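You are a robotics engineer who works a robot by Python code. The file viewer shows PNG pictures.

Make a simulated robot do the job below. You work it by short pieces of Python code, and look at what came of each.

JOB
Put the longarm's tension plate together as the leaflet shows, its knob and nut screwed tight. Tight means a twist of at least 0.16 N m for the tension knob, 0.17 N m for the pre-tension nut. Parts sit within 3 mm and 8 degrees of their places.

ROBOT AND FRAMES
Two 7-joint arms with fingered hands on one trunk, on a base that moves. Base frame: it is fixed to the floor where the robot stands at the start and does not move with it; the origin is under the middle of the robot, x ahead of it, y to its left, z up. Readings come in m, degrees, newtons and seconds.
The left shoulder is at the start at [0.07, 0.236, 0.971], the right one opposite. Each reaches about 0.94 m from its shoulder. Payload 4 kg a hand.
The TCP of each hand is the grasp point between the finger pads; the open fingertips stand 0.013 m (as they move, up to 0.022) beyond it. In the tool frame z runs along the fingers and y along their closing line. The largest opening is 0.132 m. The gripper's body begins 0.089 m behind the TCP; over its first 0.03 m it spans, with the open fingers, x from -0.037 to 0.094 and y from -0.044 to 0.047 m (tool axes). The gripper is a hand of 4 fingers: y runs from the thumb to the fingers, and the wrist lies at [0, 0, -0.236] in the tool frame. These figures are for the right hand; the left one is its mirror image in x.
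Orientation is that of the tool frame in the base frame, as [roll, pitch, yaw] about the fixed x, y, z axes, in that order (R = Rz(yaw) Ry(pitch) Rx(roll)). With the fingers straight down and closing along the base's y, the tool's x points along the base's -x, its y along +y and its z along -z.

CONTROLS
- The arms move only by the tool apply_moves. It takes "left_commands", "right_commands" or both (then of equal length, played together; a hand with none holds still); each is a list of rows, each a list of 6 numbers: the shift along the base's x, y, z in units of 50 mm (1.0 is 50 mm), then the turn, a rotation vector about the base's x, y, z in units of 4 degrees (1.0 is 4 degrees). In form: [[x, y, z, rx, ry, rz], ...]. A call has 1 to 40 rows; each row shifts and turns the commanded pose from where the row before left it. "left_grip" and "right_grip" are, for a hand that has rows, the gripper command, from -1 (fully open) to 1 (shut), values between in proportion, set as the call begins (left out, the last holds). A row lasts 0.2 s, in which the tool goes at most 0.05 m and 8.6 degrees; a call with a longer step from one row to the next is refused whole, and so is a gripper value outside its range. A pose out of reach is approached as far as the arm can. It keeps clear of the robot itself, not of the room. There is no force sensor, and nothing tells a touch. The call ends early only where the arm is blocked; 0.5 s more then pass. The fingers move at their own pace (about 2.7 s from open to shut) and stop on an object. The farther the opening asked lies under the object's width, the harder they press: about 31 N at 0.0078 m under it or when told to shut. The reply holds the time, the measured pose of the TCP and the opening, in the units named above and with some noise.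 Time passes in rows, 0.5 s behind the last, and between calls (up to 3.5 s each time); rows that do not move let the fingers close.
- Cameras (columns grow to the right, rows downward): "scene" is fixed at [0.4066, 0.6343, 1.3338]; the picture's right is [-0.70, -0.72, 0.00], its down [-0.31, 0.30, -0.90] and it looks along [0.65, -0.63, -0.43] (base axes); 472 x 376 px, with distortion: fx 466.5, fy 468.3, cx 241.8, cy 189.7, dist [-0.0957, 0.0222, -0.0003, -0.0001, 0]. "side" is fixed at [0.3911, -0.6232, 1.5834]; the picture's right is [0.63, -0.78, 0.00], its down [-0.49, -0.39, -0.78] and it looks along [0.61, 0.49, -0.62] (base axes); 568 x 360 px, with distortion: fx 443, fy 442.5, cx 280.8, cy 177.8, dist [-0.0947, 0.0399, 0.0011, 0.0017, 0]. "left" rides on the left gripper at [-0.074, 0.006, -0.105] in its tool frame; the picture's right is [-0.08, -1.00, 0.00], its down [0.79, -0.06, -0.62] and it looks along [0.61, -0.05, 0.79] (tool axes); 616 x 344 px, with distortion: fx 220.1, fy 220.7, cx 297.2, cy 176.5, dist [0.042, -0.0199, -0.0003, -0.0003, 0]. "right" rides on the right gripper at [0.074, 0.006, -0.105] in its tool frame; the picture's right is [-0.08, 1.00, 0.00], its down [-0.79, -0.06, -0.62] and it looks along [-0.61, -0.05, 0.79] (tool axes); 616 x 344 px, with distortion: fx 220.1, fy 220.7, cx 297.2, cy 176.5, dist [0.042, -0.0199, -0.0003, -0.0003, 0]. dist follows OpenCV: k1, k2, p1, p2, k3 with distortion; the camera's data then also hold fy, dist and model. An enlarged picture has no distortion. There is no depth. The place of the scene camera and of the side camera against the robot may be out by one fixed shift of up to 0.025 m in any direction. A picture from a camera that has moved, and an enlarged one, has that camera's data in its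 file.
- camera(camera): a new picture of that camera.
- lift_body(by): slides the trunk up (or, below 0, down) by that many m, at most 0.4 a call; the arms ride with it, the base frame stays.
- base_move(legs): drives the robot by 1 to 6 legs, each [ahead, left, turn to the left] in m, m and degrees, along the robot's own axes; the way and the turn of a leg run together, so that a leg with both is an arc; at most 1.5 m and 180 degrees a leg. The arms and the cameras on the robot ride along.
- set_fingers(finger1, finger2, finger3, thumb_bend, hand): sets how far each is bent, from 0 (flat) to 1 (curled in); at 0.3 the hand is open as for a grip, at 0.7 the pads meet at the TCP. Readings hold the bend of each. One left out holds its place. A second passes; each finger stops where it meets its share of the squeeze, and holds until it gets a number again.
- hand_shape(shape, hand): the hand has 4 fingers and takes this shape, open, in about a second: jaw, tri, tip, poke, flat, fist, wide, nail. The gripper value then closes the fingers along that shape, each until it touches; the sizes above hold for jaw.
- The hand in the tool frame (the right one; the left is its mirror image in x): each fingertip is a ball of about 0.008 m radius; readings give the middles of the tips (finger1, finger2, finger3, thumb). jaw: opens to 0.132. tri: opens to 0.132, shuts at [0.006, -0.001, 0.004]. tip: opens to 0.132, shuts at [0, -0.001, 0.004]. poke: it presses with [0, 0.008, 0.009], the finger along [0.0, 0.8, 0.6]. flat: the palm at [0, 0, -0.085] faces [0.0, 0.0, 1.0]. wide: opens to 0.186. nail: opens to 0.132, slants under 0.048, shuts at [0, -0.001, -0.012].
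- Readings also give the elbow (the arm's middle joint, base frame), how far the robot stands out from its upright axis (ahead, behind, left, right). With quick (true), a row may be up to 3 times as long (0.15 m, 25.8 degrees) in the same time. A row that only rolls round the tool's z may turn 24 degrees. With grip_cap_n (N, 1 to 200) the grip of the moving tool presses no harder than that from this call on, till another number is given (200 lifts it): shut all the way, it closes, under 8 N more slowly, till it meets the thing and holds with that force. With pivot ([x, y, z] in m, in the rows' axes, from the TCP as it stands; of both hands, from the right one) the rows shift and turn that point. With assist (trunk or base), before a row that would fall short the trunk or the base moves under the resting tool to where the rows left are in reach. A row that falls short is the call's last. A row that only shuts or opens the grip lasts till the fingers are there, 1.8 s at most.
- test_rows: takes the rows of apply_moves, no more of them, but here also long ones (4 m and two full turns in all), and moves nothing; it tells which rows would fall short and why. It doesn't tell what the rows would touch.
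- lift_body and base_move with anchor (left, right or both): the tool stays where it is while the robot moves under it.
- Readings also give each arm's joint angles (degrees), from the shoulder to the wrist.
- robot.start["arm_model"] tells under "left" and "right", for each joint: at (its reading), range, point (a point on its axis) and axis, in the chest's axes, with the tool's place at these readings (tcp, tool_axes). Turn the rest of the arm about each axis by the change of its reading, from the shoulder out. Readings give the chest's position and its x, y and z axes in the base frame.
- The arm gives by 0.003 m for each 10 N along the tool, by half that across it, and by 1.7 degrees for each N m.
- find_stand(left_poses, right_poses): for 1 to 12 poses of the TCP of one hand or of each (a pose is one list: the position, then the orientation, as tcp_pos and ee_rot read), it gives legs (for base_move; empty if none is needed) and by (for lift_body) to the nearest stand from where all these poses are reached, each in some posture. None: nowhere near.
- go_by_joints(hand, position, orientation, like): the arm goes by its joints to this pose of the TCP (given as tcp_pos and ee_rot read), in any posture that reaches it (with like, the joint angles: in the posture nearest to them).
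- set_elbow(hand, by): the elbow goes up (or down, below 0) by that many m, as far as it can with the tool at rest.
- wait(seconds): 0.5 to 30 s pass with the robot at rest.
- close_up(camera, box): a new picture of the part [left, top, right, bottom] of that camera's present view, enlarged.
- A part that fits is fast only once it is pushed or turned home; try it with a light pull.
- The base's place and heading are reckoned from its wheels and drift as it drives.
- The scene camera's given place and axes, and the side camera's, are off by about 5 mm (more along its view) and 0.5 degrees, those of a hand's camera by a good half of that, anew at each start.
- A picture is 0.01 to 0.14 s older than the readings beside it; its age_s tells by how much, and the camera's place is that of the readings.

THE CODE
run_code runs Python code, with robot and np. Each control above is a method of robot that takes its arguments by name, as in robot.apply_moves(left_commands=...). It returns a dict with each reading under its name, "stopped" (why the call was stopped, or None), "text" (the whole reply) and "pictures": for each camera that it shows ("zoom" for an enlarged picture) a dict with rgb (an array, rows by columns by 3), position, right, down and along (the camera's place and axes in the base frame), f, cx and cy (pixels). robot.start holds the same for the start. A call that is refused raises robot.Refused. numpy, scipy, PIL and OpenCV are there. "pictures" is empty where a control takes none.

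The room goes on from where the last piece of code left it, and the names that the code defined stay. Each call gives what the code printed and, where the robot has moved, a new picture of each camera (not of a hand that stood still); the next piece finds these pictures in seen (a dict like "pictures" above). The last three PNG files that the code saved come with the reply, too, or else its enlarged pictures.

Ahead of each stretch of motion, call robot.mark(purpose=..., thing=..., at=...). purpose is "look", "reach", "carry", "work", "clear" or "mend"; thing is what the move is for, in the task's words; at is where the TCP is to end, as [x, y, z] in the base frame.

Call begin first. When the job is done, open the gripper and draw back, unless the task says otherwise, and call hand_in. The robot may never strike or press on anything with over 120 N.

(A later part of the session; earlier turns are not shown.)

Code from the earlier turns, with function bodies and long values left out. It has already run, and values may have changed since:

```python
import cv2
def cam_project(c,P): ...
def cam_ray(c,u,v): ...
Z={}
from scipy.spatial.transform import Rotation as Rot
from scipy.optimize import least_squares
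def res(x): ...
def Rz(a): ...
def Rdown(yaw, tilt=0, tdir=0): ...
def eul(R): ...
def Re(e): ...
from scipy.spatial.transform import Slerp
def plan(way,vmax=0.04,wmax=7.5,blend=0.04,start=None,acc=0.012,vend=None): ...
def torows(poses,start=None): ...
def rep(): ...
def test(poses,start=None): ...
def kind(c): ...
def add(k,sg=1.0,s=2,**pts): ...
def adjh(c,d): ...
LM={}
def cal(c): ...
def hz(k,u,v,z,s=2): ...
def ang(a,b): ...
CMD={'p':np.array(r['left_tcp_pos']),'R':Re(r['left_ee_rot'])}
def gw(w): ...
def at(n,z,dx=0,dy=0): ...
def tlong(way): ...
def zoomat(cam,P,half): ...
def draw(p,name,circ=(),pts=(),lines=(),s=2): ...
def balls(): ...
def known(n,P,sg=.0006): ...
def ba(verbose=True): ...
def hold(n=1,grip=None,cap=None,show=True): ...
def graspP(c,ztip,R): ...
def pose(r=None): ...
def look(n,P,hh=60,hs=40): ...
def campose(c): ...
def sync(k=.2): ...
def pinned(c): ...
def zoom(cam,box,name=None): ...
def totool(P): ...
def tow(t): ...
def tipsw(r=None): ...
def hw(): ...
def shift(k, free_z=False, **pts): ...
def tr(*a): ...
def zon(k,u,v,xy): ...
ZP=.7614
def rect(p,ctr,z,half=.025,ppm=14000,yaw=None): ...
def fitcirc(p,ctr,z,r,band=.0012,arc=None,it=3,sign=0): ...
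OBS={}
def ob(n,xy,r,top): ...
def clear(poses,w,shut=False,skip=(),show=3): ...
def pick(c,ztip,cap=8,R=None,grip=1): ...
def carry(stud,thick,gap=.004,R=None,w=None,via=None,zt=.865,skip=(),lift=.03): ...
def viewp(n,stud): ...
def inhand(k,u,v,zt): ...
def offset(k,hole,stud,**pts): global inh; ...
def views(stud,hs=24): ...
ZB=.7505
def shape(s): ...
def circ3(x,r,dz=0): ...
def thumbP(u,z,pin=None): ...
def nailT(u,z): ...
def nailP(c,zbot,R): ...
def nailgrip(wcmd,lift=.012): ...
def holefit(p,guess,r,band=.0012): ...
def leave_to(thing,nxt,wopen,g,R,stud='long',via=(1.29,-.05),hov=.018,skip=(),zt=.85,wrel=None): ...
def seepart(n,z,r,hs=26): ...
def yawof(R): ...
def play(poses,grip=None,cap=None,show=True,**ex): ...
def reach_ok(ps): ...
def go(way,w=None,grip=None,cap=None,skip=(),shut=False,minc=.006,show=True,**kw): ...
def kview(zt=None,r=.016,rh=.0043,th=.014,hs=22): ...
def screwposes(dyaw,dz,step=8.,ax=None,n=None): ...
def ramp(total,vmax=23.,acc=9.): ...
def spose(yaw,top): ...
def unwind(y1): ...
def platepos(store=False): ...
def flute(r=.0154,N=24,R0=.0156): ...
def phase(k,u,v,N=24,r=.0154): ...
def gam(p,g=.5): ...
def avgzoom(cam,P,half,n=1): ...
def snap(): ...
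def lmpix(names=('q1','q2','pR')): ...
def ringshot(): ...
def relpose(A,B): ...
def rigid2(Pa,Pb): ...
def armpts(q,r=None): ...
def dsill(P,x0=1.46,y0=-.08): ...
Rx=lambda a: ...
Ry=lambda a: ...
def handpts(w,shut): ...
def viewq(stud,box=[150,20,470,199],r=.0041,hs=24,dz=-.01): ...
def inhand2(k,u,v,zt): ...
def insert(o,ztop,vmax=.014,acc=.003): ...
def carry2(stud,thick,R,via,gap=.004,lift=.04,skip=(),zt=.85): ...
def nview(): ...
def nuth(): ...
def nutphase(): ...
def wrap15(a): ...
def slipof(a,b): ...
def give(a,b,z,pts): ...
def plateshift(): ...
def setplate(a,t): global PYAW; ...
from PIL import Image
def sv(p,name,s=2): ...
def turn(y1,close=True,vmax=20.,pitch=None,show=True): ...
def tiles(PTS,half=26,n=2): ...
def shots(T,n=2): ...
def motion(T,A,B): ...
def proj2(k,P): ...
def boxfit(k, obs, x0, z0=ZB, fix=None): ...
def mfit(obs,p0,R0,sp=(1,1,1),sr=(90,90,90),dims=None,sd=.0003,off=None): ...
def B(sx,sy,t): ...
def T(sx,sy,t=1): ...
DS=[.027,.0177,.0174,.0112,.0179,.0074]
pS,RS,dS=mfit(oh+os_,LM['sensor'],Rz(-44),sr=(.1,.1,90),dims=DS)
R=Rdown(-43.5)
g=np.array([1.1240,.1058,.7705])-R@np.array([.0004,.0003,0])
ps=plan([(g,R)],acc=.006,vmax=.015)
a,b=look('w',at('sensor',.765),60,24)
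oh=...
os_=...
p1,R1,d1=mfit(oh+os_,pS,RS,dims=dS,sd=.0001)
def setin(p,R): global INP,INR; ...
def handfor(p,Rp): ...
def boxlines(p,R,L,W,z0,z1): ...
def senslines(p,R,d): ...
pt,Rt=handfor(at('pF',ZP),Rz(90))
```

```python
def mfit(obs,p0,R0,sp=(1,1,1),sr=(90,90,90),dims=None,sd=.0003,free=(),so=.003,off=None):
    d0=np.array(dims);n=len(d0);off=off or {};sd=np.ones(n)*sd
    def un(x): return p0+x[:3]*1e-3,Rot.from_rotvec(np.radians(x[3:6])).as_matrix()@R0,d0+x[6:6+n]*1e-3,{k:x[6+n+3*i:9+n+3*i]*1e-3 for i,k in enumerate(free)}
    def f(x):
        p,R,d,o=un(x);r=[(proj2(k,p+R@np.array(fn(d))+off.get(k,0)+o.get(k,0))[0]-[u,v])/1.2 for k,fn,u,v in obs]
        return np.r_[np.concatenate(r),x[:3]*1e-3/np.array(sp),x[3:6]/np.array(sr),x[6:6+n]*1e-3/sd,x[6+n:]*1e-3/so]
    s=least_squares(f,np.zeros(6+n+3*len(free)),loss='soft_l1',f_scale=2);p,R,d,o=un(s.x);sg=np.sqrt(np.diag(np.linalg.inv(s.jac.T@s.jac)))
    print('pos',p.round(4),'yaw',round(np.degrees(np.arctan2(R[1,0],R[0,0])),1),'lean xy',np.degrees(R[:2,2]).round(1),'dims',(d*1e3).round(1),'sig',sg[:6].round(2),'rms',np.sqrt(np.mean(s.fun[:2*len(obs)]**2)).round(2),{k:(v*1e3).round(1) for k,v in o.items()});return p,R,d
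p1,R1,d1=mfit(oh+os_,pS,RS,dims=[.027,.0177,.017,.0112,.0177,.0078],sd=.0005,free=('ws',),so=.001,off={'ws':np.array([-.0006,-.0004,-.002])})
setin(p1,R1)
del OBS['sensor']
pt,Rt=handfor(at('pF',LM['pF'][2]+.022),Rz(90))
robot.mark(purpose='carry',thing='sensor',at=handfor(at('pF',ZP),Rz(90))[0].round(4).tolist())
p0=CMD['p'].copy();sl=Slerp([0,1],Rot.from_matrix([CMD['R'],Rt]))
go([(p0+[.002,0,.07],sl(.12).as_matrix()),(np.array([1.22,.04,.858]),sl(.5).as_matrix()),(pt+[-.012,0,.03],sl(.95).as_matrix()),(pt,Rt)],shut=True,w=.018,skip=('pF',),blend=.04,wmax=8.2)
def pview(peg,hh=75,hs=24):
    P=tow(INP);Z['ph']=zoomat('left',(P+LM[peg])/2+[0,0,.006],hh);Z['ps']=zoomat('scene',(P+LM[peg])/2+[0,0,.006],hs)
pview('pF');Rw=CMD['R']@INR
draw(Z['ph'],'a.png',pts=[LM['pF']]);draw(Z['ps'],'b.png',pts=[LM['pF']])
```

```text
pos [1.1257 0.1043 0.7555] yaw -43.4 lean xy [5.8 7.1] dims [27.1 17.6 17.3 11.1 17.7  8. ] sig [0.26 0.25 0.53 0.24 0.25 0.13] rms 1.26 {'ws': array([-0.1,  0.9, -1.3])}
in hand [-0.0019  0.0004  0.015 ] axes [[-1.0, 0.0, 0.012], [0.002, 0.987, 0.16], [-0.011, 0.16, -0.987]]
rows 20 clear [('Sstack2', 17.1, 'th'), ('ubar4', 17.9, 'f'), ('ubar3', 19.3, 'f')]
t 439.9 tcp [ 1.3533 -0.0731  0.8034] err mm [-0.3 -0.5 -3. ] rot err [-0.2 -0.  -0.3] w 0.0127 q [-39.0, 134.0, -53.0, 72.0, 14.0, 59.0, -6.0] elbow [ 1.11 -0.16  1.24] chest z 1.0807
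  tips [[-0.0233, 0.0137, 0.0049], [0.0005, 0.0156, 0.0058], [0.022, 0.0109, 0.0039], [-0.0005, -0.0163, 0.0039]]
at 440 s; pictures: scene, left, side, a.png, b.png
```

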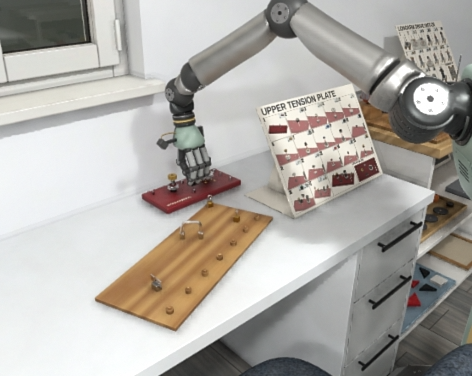

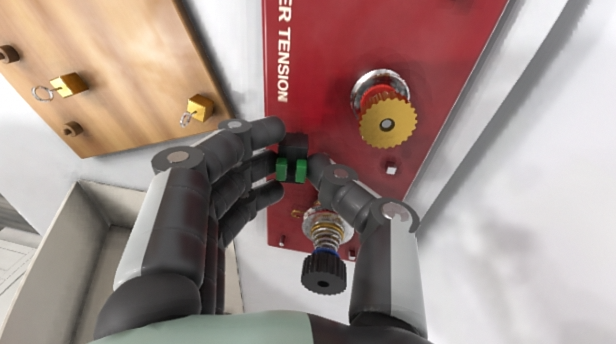

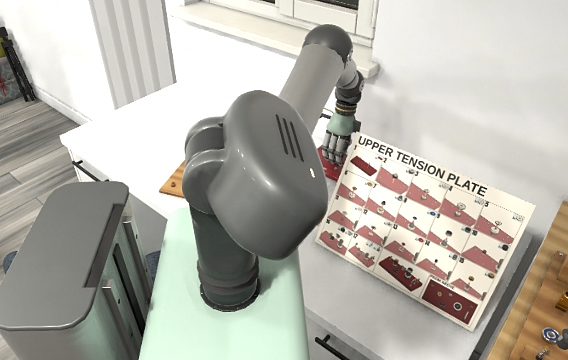

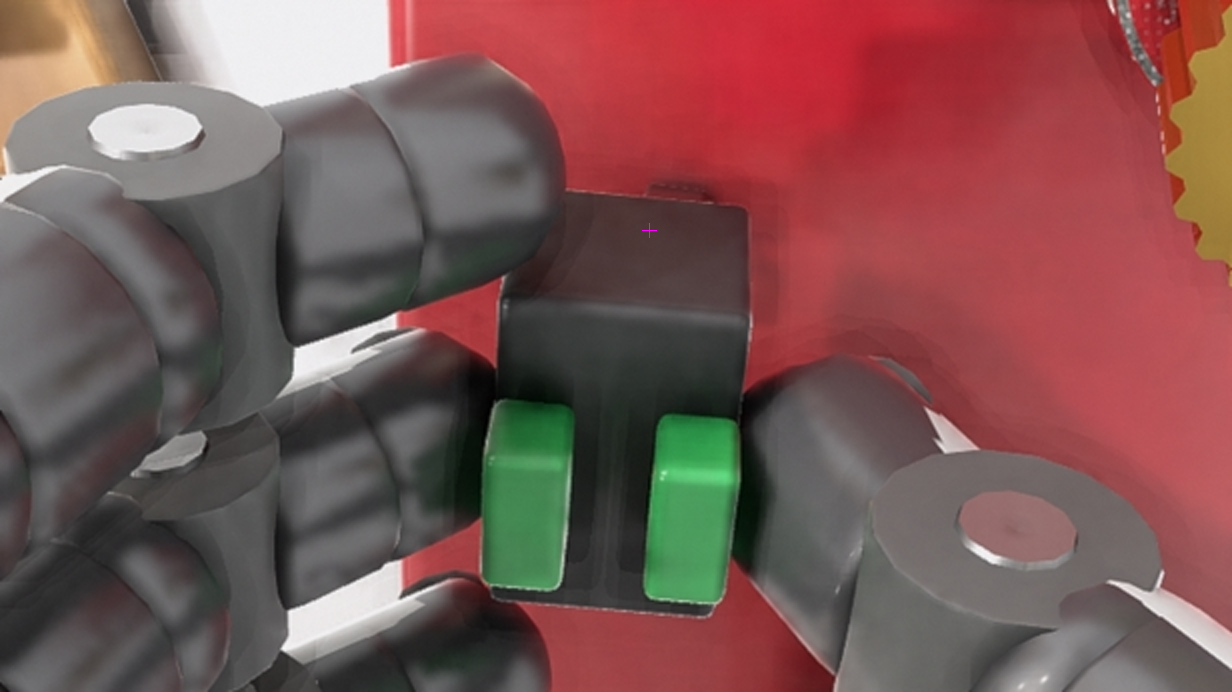

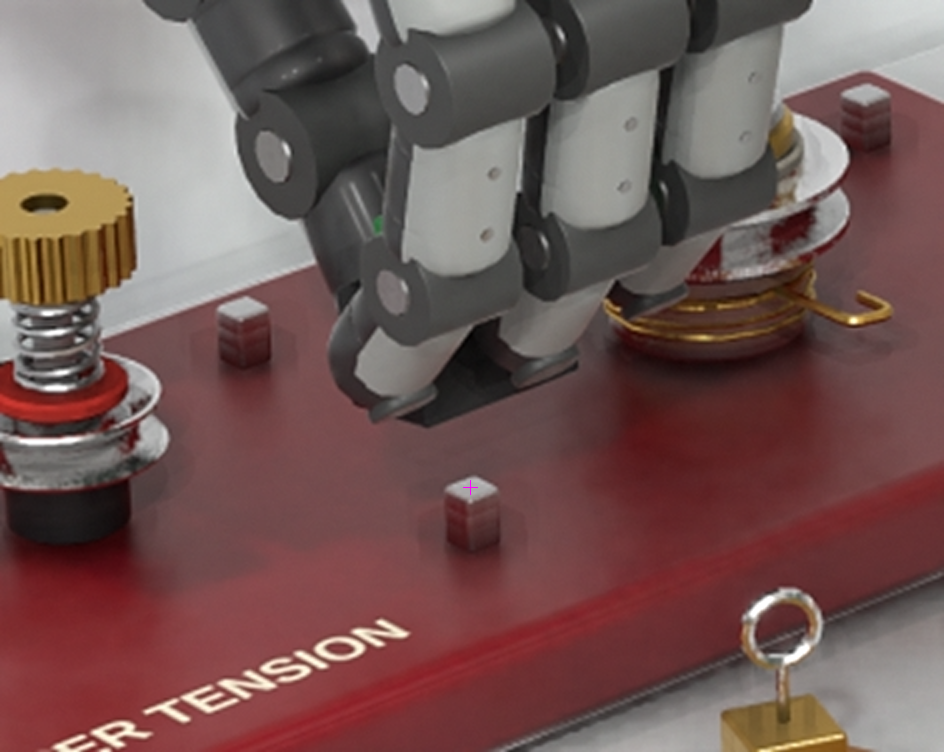

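```python
oh=[('ph',B(1,-1,1),751,318),('ph',B(1,1,1),499,298),('ph',B(1,-1,0),749,208),('ph',B(-1,1,1),490,599),('ph',B(-1,-1,1),713,619),('ph',T(1,1),484,458),('ph',T(1,-1),740,478),('ph',T(-1,1),479,584),('ph',T(-1,-1),724,605)]
os_=[('ps',B(1,1,0),427,429),('ps',B(-1,1,0),580,372)]
p2,R2,_=mfit(oh,tow(INP),CMD['R']@INR,dims=d1,sd=.00005)
p2,R2,_=mfit(oh+os_,tow(INP),CMD['R']@INR,dims=d1,sd=.0001,free=('ps',),so=.002,off={'ps':np.array([0,-.0005,-.0025])})
def lmshots(names,half=16):
    ims=[]
    for n in names:
        Z['L'+n]=zoomat('left',LM[n],half);draw(Z['L'+n],'t.png',pts=[LM[n]],s=1);ims.append(np.array(Image.open('t.png')))
    while len(ims)%2:ims.append(ims[-1]*0)
    Image.fromarray(np.vstack([np.hstack(ims[i:i+2]) for i in range(0,len(ims),2)])).save('c.png')
LM['nuttop']=at('short',.8099);LM['knobtop']=at('long',.8343)
lmshots(['pM','nuttop','knobtop','q2'],half=26)
```

```text
pos [ 1.3522 -0.0709  0.7899] yaw 90.2 lean xy [7.4 1.3] dims [27.1 17.6 17.3 11.1 17.7  8. ] sig [0.09 0.22 0.29 0.26 0.23 0.17] rms 0.63 {}
pos [ 1.3521 -0.0709  0.7899] yaw 90.1 lean xy [7.4 1.1] dims [27.1 17.6 17.3 11.1 17.7  8. ] sig [0.1  0.28 0.39 0.27 0.23 0.16] rms 0.69 {'ps': array([-1.2,  0.4, -2.4])}
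at 440 s; pictures: t.png, c.png
```

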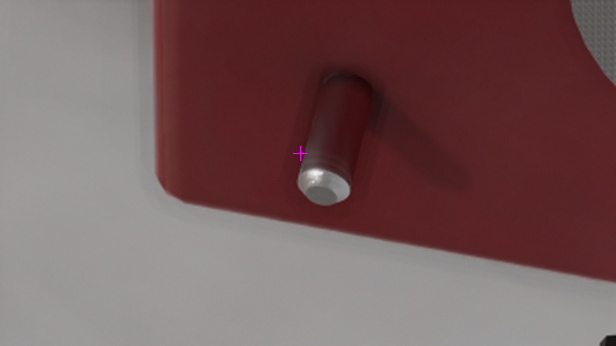

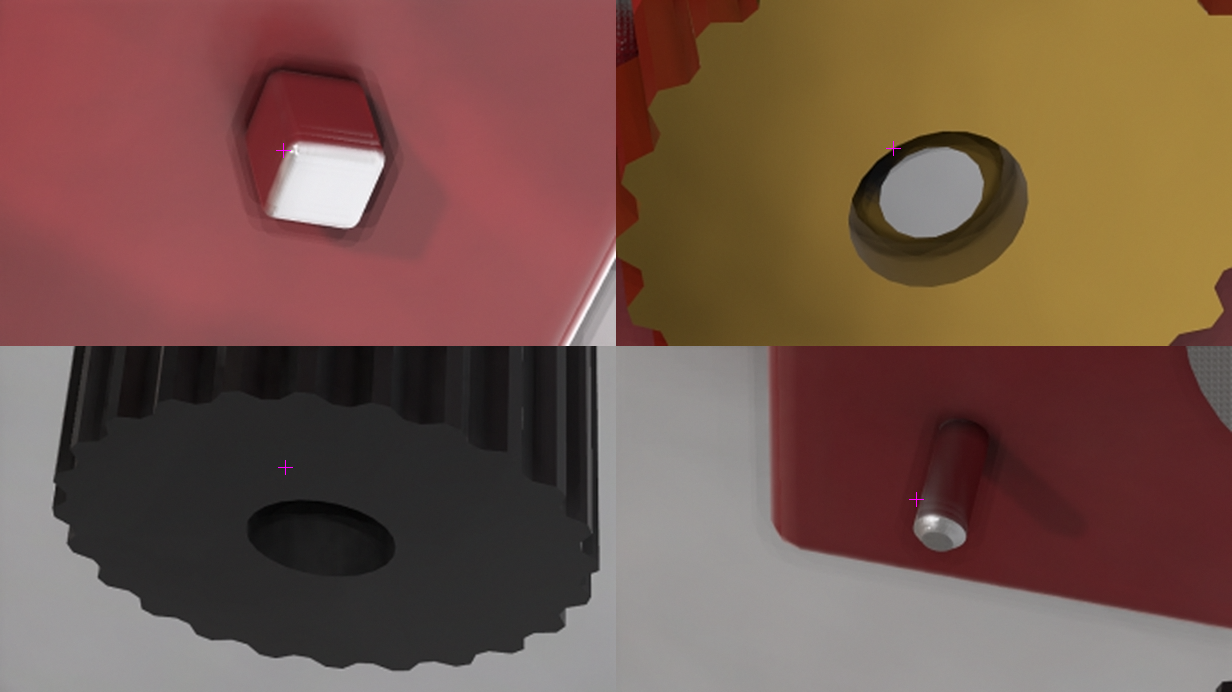

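```python
def platefit(obs,sr=.3):
    """obs: (key, map point, u, v, scale). returns f: map -> the hand's commanded frame"""
    c0=CMD['p'].copy()
    def F(x,P): return c0+Rot.from_rotvec(np.radians(x[3:])).as_matrix()@(np.array(P)-c0)+x[:3]*1e-3
    def f(x):
        r=[]
        for k,P,u,v,s in obs:
            c=cal(Z[k]);o,d=cam_ray(c,(u+.5)/s-.5,(v+.5)/s-.5);e=F(x,P)-o;r.append((e-d*(e@d))/.0002)
        return np.r_[np.concatenate(r),x[:3]/4,x[3:]/sr]
    s=least_squares(f,np.zeros(6));print('shift mm',s.x[:3].round(2),'rot',s.x[3:].round(2),'res mm',(np.linalg.norm(s.fun[:-6].reshape(-1,3),axis=1)*.2).round(2))
    return (lambda P:F(s.x,P)),Rot.from_rotvec(np.radians(s.x[3:])).as_matrix()
F,FR=platefit([('LpM',LM['pM'],324,186,1),('Lnuttop',LM['nuttop'],322,209,1),('Lknobtop',LM['knobtop'],321,192,1),('Lq2',LM['q2'],322,195,1),('ph',at('pF',ZP,0,.00275),680,186,2)])
print(F(LM['pF']),p2-F(LM['pF']))
# scene: part relative to the peg
print('scene peg',hz('ps',472,488,LM['pF'][2]),LM['pF'])
```

```text
shift mm [ 1.91 -0.7   3.67] rot [0.16 0.04 0.42] res mm [0.21 0.37 0.1  0.13 0.31]
[ 1.35275119 -0.07155818  0.77334691] [-0.00061345  0.00064386  0.01652556]
scene peg [ 1.35029483 -0.07076214  0.7696674 ] [ 1.35087588 -0.07093992  0.7696674 ]
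at 440 s; pictures: none, as the robot has not moved
```

```python
setin(p2,R2)
pt,Rt=handfor(F(LM['pF'])+[0,0,.002],FR@Rz(90))
ps=plan([(pt,Rt)],acc=.005,vmax=.012,wmax=3);assert reach_ok(ps);play(ps)
pview('pF');Rw=CMD['R']@INR
draw(Z['ph'],'a.png',lines=senslines(tow(INP),Rw,d1));draw(Z['ps'],'b.png',pts=[LM['pF']])
lmshots(['pM','nuttop','knobtop','q2'],half=26)
```

```text
in hand [-0.0019 -0.0012  0.0166] axes [[-1.0, 0.001, -0.007], [0.001, 1.0, 0.031], [0.007, 0.031, -0.999]]
t 441.4 tcp [ 1.3514 -0.073   0.7884] err mm [-0.7  0.6 -3.5] rot err [ 0.2  0.1 -0.3] w 0.0111 q [-37.0, 137.0, -55.0, 82.0, 13.0, 45.0, -7.0] elbow [ 1.1  -0.17  1.26] chest z 1.0807
  tips [[-0.0235, 0.0101, 0.0038], [0.0005, 0.0156, 0.0058], [0.0227, 0.0094, 0.0043], [0.0001, -0.0163, 0.0039]]
at 441 s; pictures: scene, left, side, b.png, t.png, c.png
```

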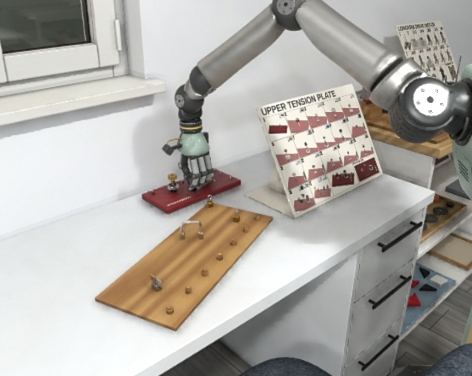

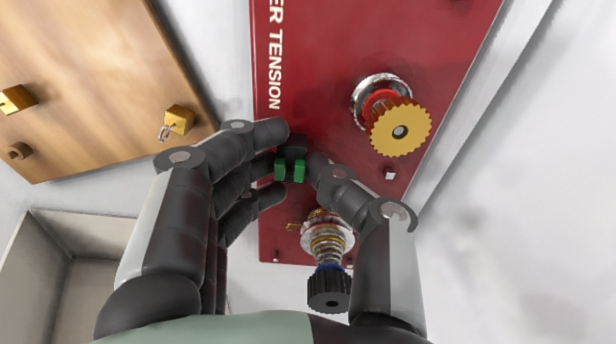

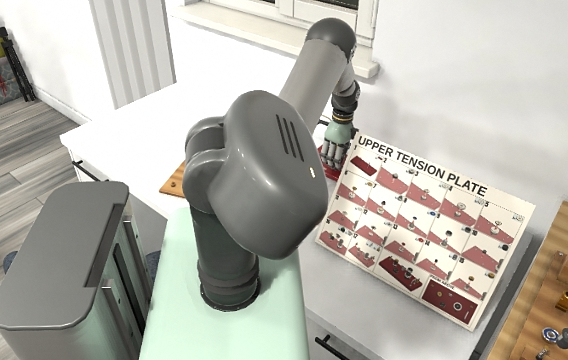

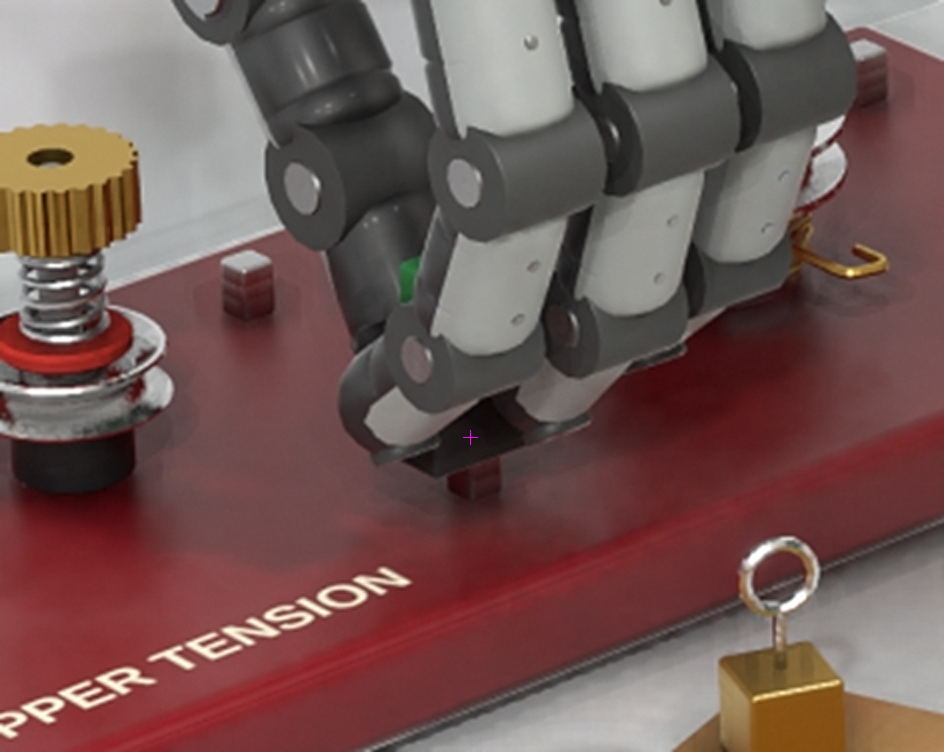

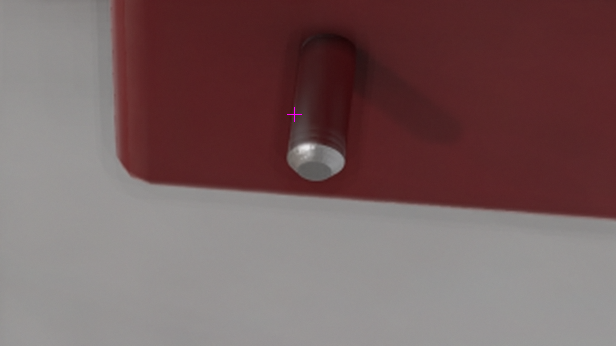

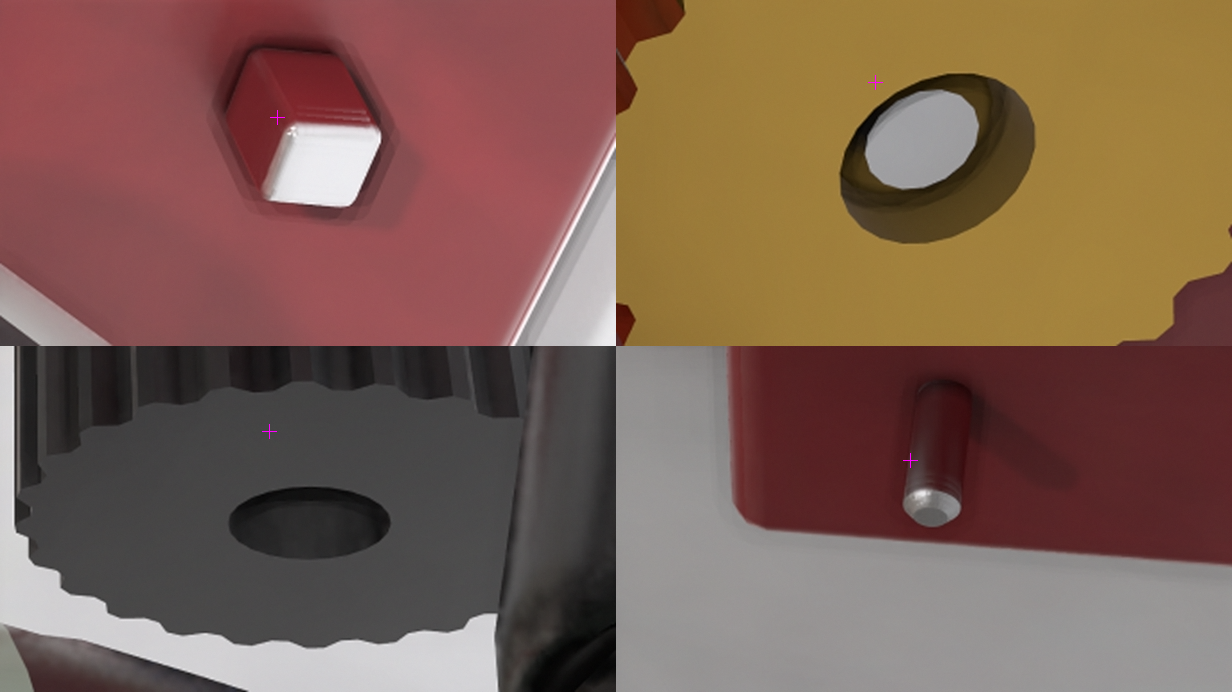

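```python
def lmshots(names,half=16,fn='c.png'):
    ims=[]
    for n in names:
        Z['L'+n]=zoomat('left',F(LM[n]),half);im=Z['L'+n]['rgb'].copy();q=cam_project(cal(Z['L'+n]),F(LM[n]))[0]
        cv2.drawMarker(im,(int(round(q[0])),int(round(q[1]))),(255,0,255),cv2.MARKER_CROSS,14,1);ims.append(cv2.resize(im,(616,346)) if im.shape[0]!=346 else im)
    while len(ims)%2:ims.append(ims[-1]*0)
    Image.fromarray(np.vstack([np.hstack(ims[i:i+2]) for i in range(0,len(ims),2)])).save(fn)
F,FR=platefit([('LpM',LM['pM'],322,165,1),('Lnuttop',LM['nuttop'],322,158,1),('Lknobtop',LM['knobtop'],310,177,1),('Lq2',LM['q2'],316,170,1)])
print('part - peg mm',((tow(INP)-F(LM['pF']))*1e3).round(2))
draw(Z['ph'],'a.png',lines=senslines(tow(INP),Rw,d1))
o=LM['pF']-F(LM['pF'])+[-.0006,.0002,0]
draw(Z['ps'],'b.png',lines=boxlines(tow(INP)+o,Rw,d1[0],d1[1],0,0)+boxlines(at('pF',ZP,-.0006,.0002),np.eye(3),.0055,.0055,0,.0083))
```

```text
shift mm [ 1.58 -1.09  4.29] rot [-0.03  0.06  0.4 ] res mm [0.22 0.14 0.06 0.11]
part - peg mm [0.33 0.49 1.39]
at 441 s; pictures: a.png, b.png
```

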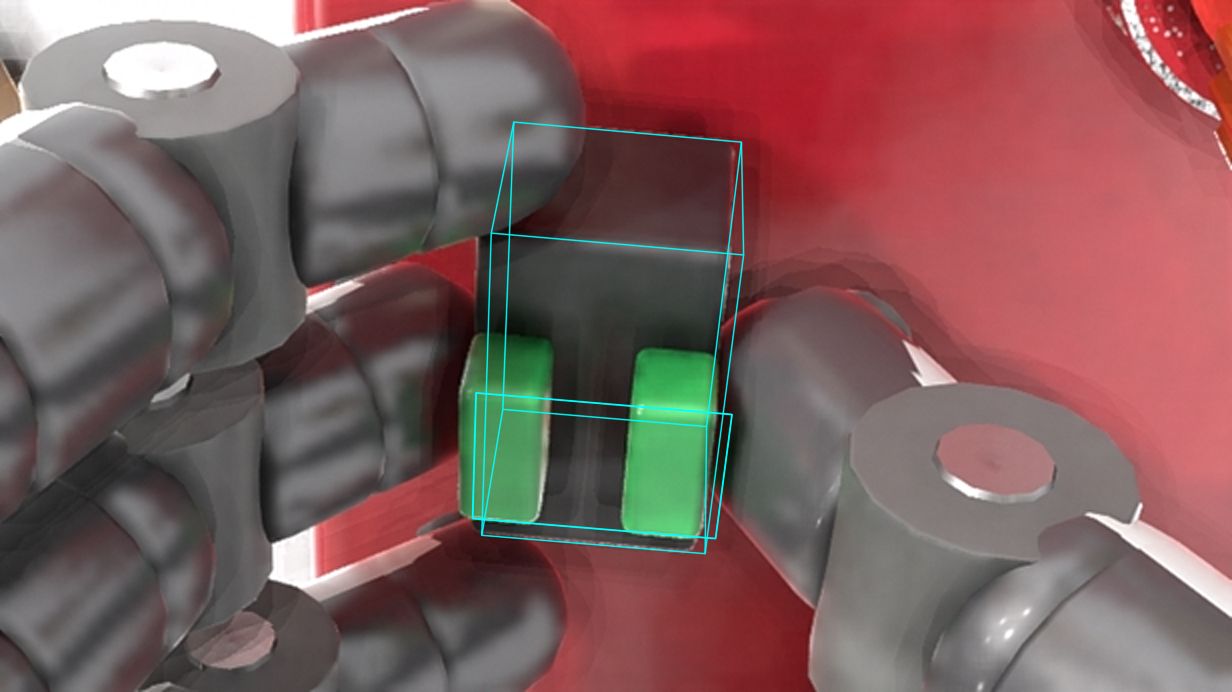

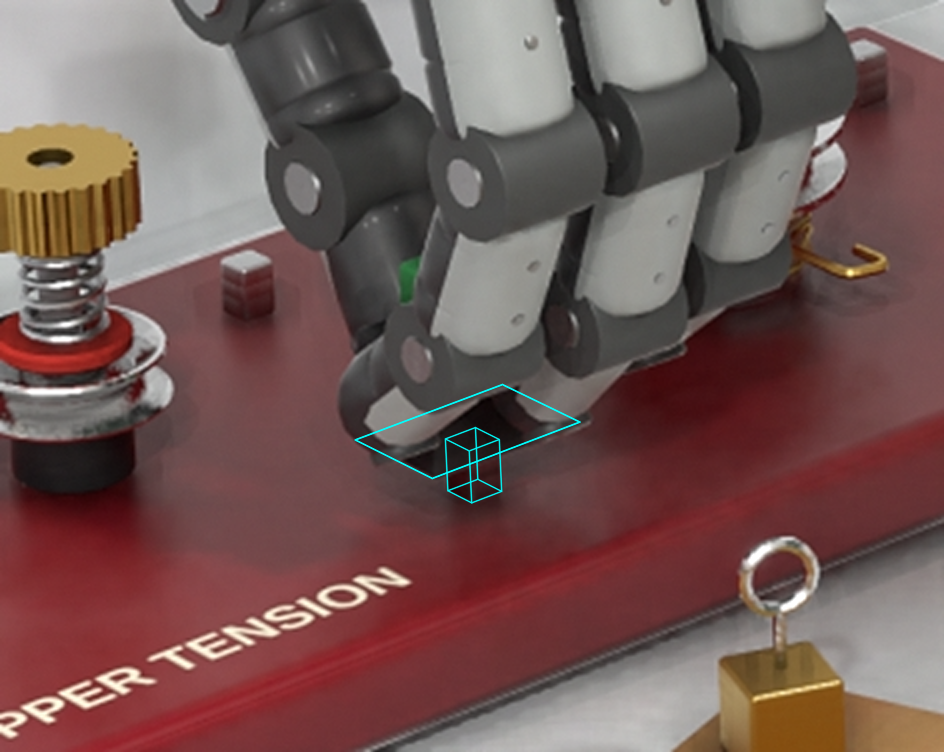

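```python
oh=[('ph',B(1,-1,1),731,254),('ph',B(1,1,1),477,234),('ph',B(1,-1,0),737,141),('ph',B(-1,1,1),471,533),('ph',B(-1,-1,1),696,552),('ph',T(1,1),459,390),('ph',T(1,-1),717,414),('ph',T(-1,1),457,518),('ph',T(-1,-1),702,539)]
p2,R2,_=mfit(oh,tow(INP),CMD['R']@INR,sp=(1,1,.0003),dims=d1,sd=.00005);setin(p2,R2)
print('part - peg mm',((p2-F(LM['pF']))*1e3).round(2))
pt,Rt=handfor(F(LM['pF'])+[0,0,.0005],FR@Rz(90))
robot.mark(purpose='work',thing='sensor',at=(pt-[0,0,.0118]).round(4).tolist())
ps=plan([(pt,Rt)],acc=.003,vmax=.003,wmax=3)+[(pt-[0,0,z],Rt) for z in (.0015,.004,.007,.0095,.011,.0118)];assert reach_ok(ps);play(ps)
pview('pF');Rw=CMD['R']@INR
draw(Z['ph'],'a.png',lines=senslines(tow(INP),Rw,d1));draw(Z['ps'],'b.png',lines=boxlines(at('pF',ZP,-.0006,.0002),Rz(90),d1[0],d1[1],0,0))
lmshots(['pM','nuttop','knobtop','q2'],half=26)
```

```text
pos [ 1.3524 -0.0713  0.7756] yaw 90.9 lean xy [-1.4 -0.5] dims [27.1 17.7 17.3 11.1 17.7  8. ] sig [0.1  0.18 0.23 0.26 0.26 0.17] rms 0.91 {}
in hand [-0.0022 -0.0008  0.0163] axes [[-1.0, 0.009, -0.001], [0.009, 0.998, 0.057], [0.002, 0.057, -0.998]]
part - peg mm [-0.05  0.75  1.66]
t 443.2 tcp [ 1.3526 -0.0737  0.7789] err mm [ 0.   0.5 -0.1] rot err [ 0.1 -0.  -0.3] w 0.0116 q [-39.0, 135.0, -53.0, 79.0, 13.0, 47.0, -8.0] elbow [ 1.1  -0.17  1.25] chest z 1.0807
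  tips [[-0.0235, 0.0101, 0.0038], [0.0005, 0.0156, 0.0058], [0.0227, 0.0094, 0.0043], [-0.0003, -0.0151, 0.0026]]
at 443 s; pictures: scene, left, side, a.png, b.png, c.png
```

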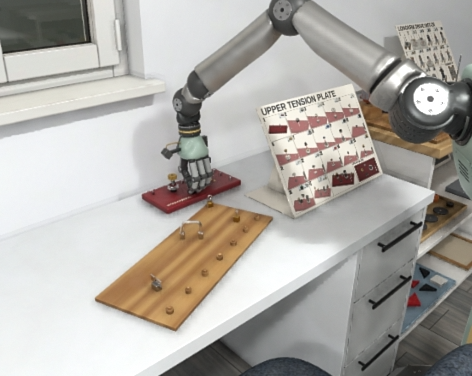

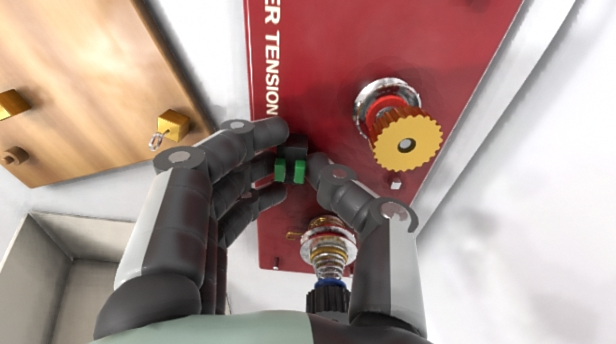

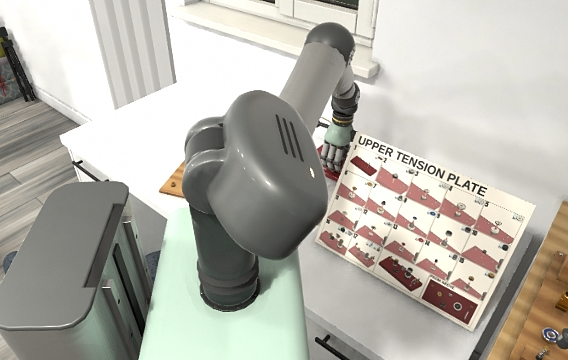

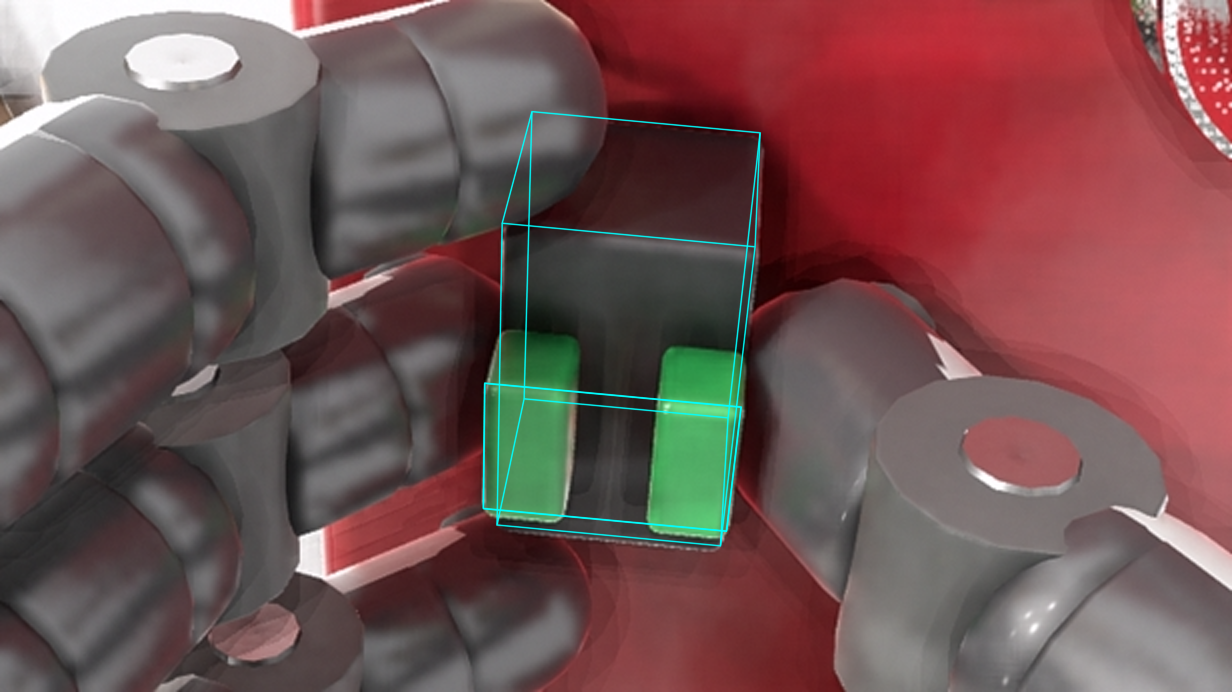

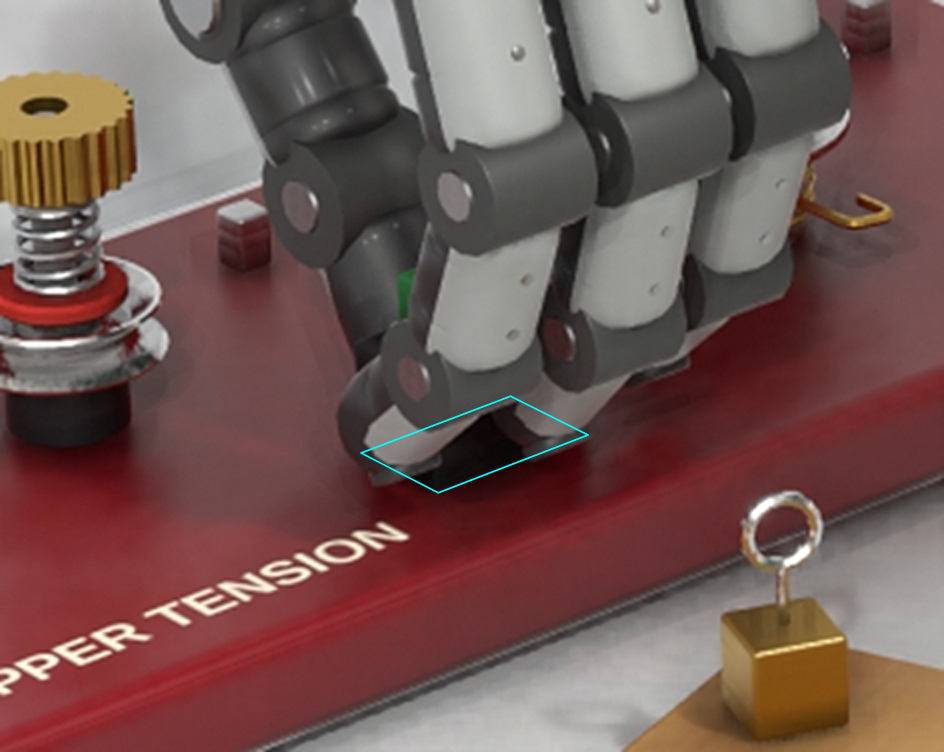

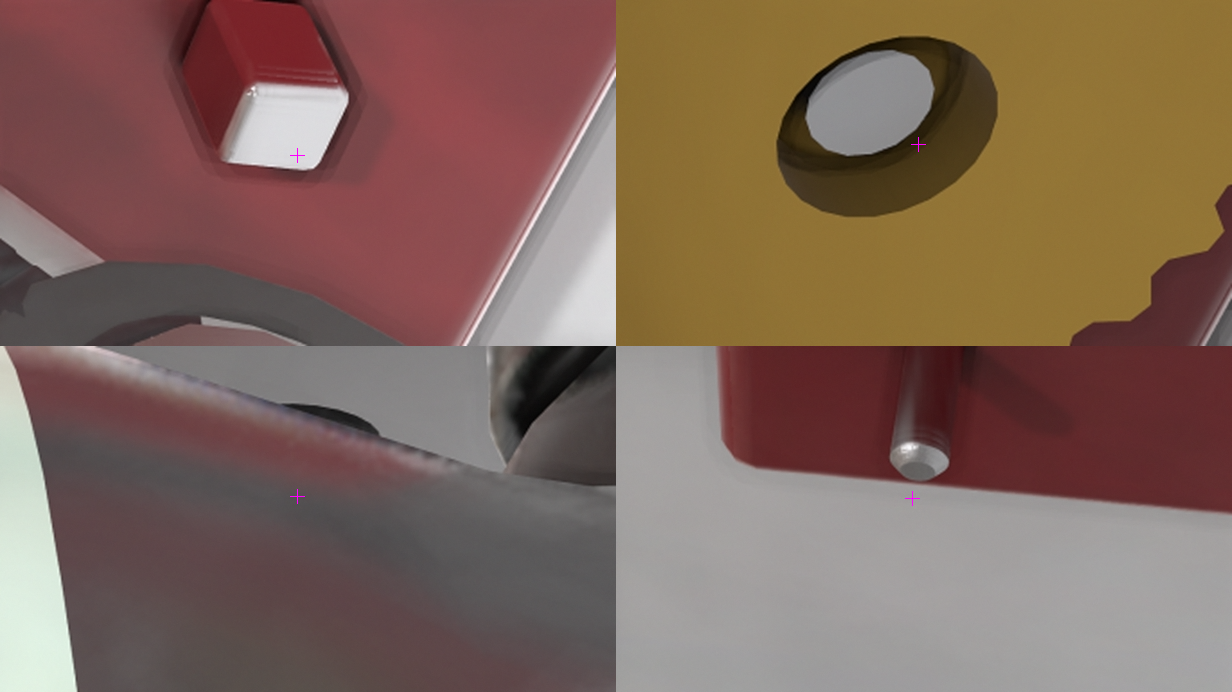

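```python
F0=F
F1,FR1=platefit([('LpM',LM['pM'],286,127,1),('Lnuttop',LM['nuttop'],271,126,1),('Lq2',LM['q2'],303,124,1)])
oh=[('ph',B(1,-1,1),758,252),('ph',B(1,1,1),502,232),('ph',B(1,-1,0),764,140),('ph',B(-1,1,1),495,532),('ph',B(-1,-1,1),721,551),('ph',T(1,1),485,390),('ph',T(1,-1),743,413),('ph',T(-1,1),482,518),('ph',T(-1,-1),728,538)]
p3,R3,_=mfit(oh,tow(INP),CMD['R']@INR,dims=d1,sd=.00005)
print('part - seat mm',((p3-F1(at('pF',ZP)))*1e3).round(2))
SB_=[int(x) for x in np.r_[cam_project(cal(seen['scene']),at('pF',.768))[0]-[20,16],cam_project(cal(seen['scene']),at('pF',.768))[0]+[20,16]]]
A_=zoom('scene',SB_)
p0=CMD['p'].copy()
play([(p0+[0,0,z],CMD['R']) for z in (.002,.0045)])
B_=zoom('scene',SB_)
Image.fromarray(cv2.resize(np.hstack([gam(A_)['rgb'],gam(B_)['rgb']]),None,fx=1.5,fy=1.5,interpolation=cv2.INTER_CUBIC)).save('b.png')
lmshots(['pM','nuttop','q2'],half=26)
Z['ph']=zoomat('left',tow(INP)+[0,0,.01],75);draw(Z['ph'],'a.png',lines=senslines(tow(INP),CMD['R']@INR,d1))
```

```text
shift mm [ 1.78 -1.62  1.67] rot [0.09 0.1  0.41] res mm [0.25 0.2  0.07]
pos [ 1.3525 -0.0721  0.7636] yaw 90.2 lean xy [0.2 0.2] dims [27.1 17.7 17.3 11.1 17.7  8. ] sig [0.11 0.25 0.32 0.28 0.29 0.17] rms 1.11 {}
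part - seat mm [-0.09  0.47  0.51]
t 444.0 tcp [ 1.3526 -0.0731  0.7803] err mm [ 0.   1.1 -3.2] rot err [-0.   0.1 -0.3] w 0.0112 q [-38.0, 135.0, -54.0, 80.0, 13.0, 47.0, -8.0] elbow [ 1.11 -0.17  1.25] chest z 1.0804
  tips [[-0.0235, 0.0101, 0.0038], [0.0005, 0.0156, 0.0058], [0.0227, 0.0094, 0.0043], [-0.0004, -0.016, 0.0046]]
at 444 s; pictures: scene, side, b.png, c.png, a.png
```

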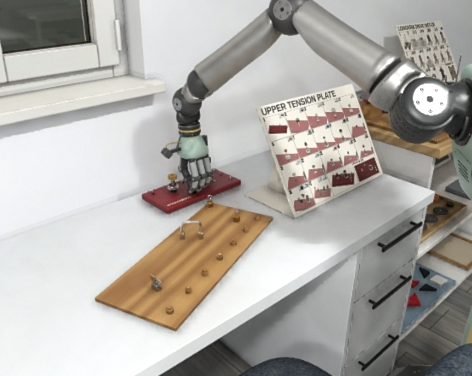

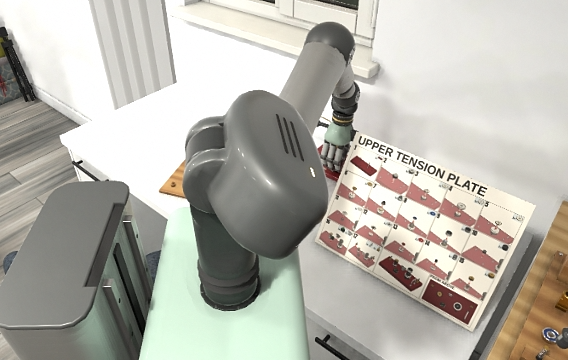

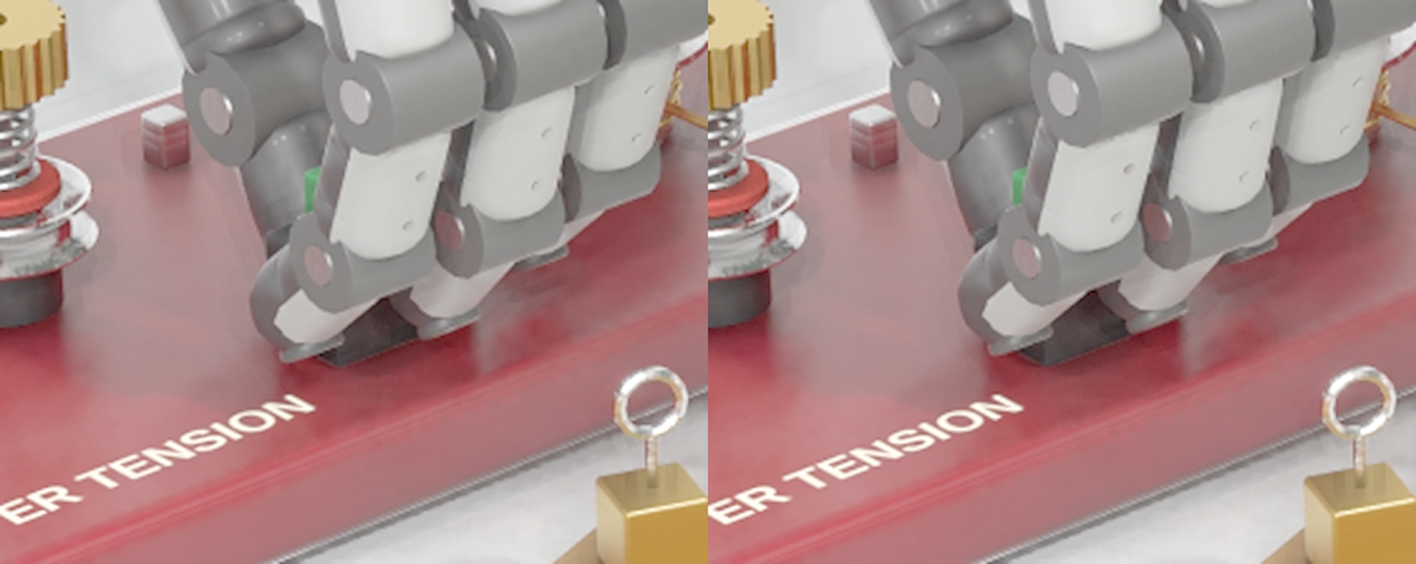

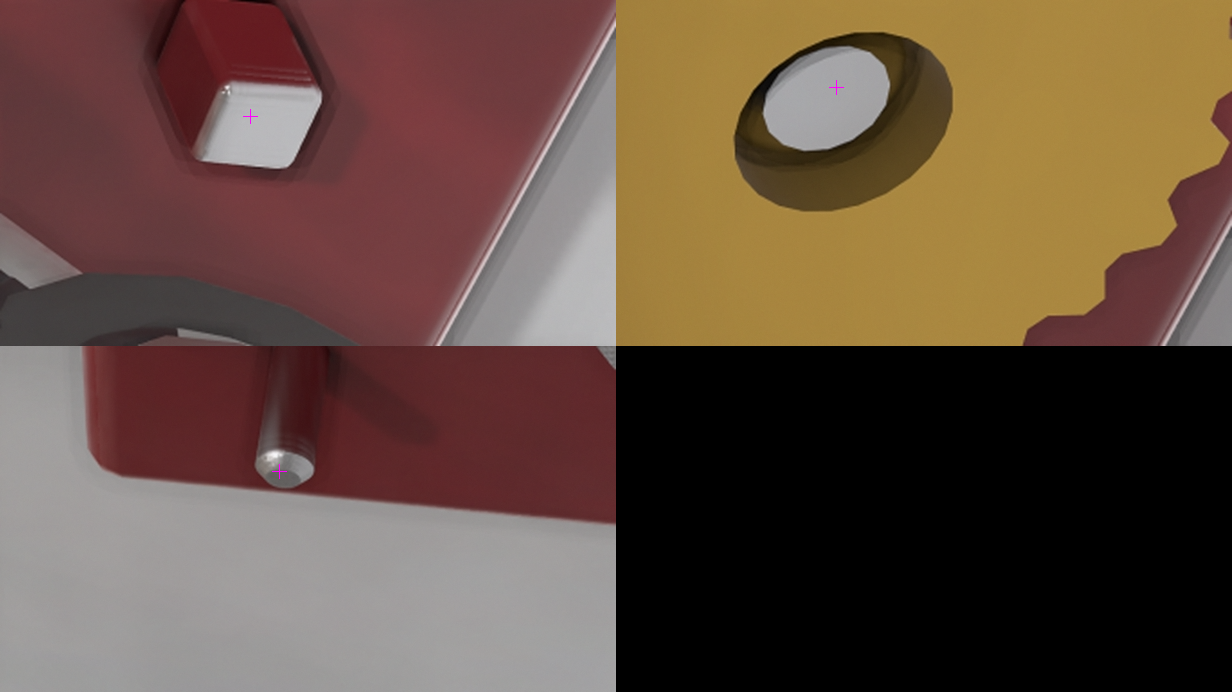

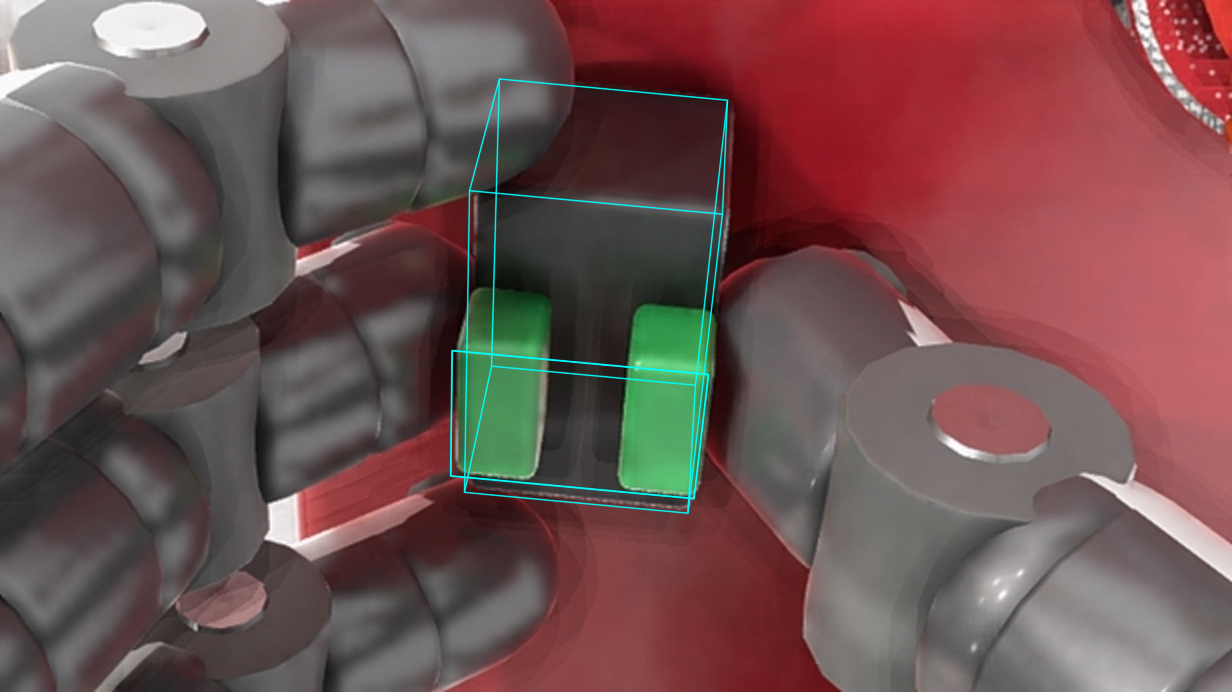

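```python
robot.mark(purpose='clear',thing='sensor',at=(CMD['p']+[0,0,.04]).round(4).tolist())
hold(1,grip=gw(.032),show=False)
for i,dy in enumerate((-.006,.006)):ob('sensorP%d'%i,at('pF',0,0,dy),.011,.787)
LM['guide']=np.array([1.0728,.2455,ZB]);R=Rdown(180.8)
p0=CMD['p'].copy();R0=CMD['R'].copy();sl=Slerp([0,1],Rot.from_matrix([R0,R]))
robot.mark(purpose='reach',thing='three-hole guide',at=[1.0728,.2455,.768])
go([(p0+[-.002,0,.065],R0),(np.array([1.22,.08,.85]),sl(.55).as_matrix()),(at('guide',.82),R),(at('guide',.797),R)],w=.032,skip=('sensorP0','sensorP1','pF'),blend=.03,wmax=8.2)
a,b=look('w',at('guide',.765),60,24);draw(a,'a.png',balls());draw(b,'b.png',balls())
Z['chk']=zoomat('scene',at('pF',.77),20);draw(Z['chk'],'c.png',lines=senslines(at('pF',ZP,-.0006,.0002),Rz(90),d1))
```

```text
rows 17 clear [('guide2', 11.5, 'f'), ('guide3', 12.6, 'f'), ('guide1', 12.9, 'f')]
t 449.2 tcp [1.0721 0.2455 0.7937] err mm [-0.7  0.  -3.3] rot err [-0.1  0.2 -0.3] w 0.0311 q [18.0, 133.0, -120.0, 89.0, 6.0, 41.0, 33.0] elbow [0.95 0.02 1.28] chest z 1.082
  tips [[-0.0236, 0.0225, 0.0045], [0.0006, 0.0239, 0.0046], [0.0221, 0.0234, 0.0039], [-0.0004, -0.0264, 0.0034]]
at 449 s; pictures: scene, left, side, a.png, b.png, c.png
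```

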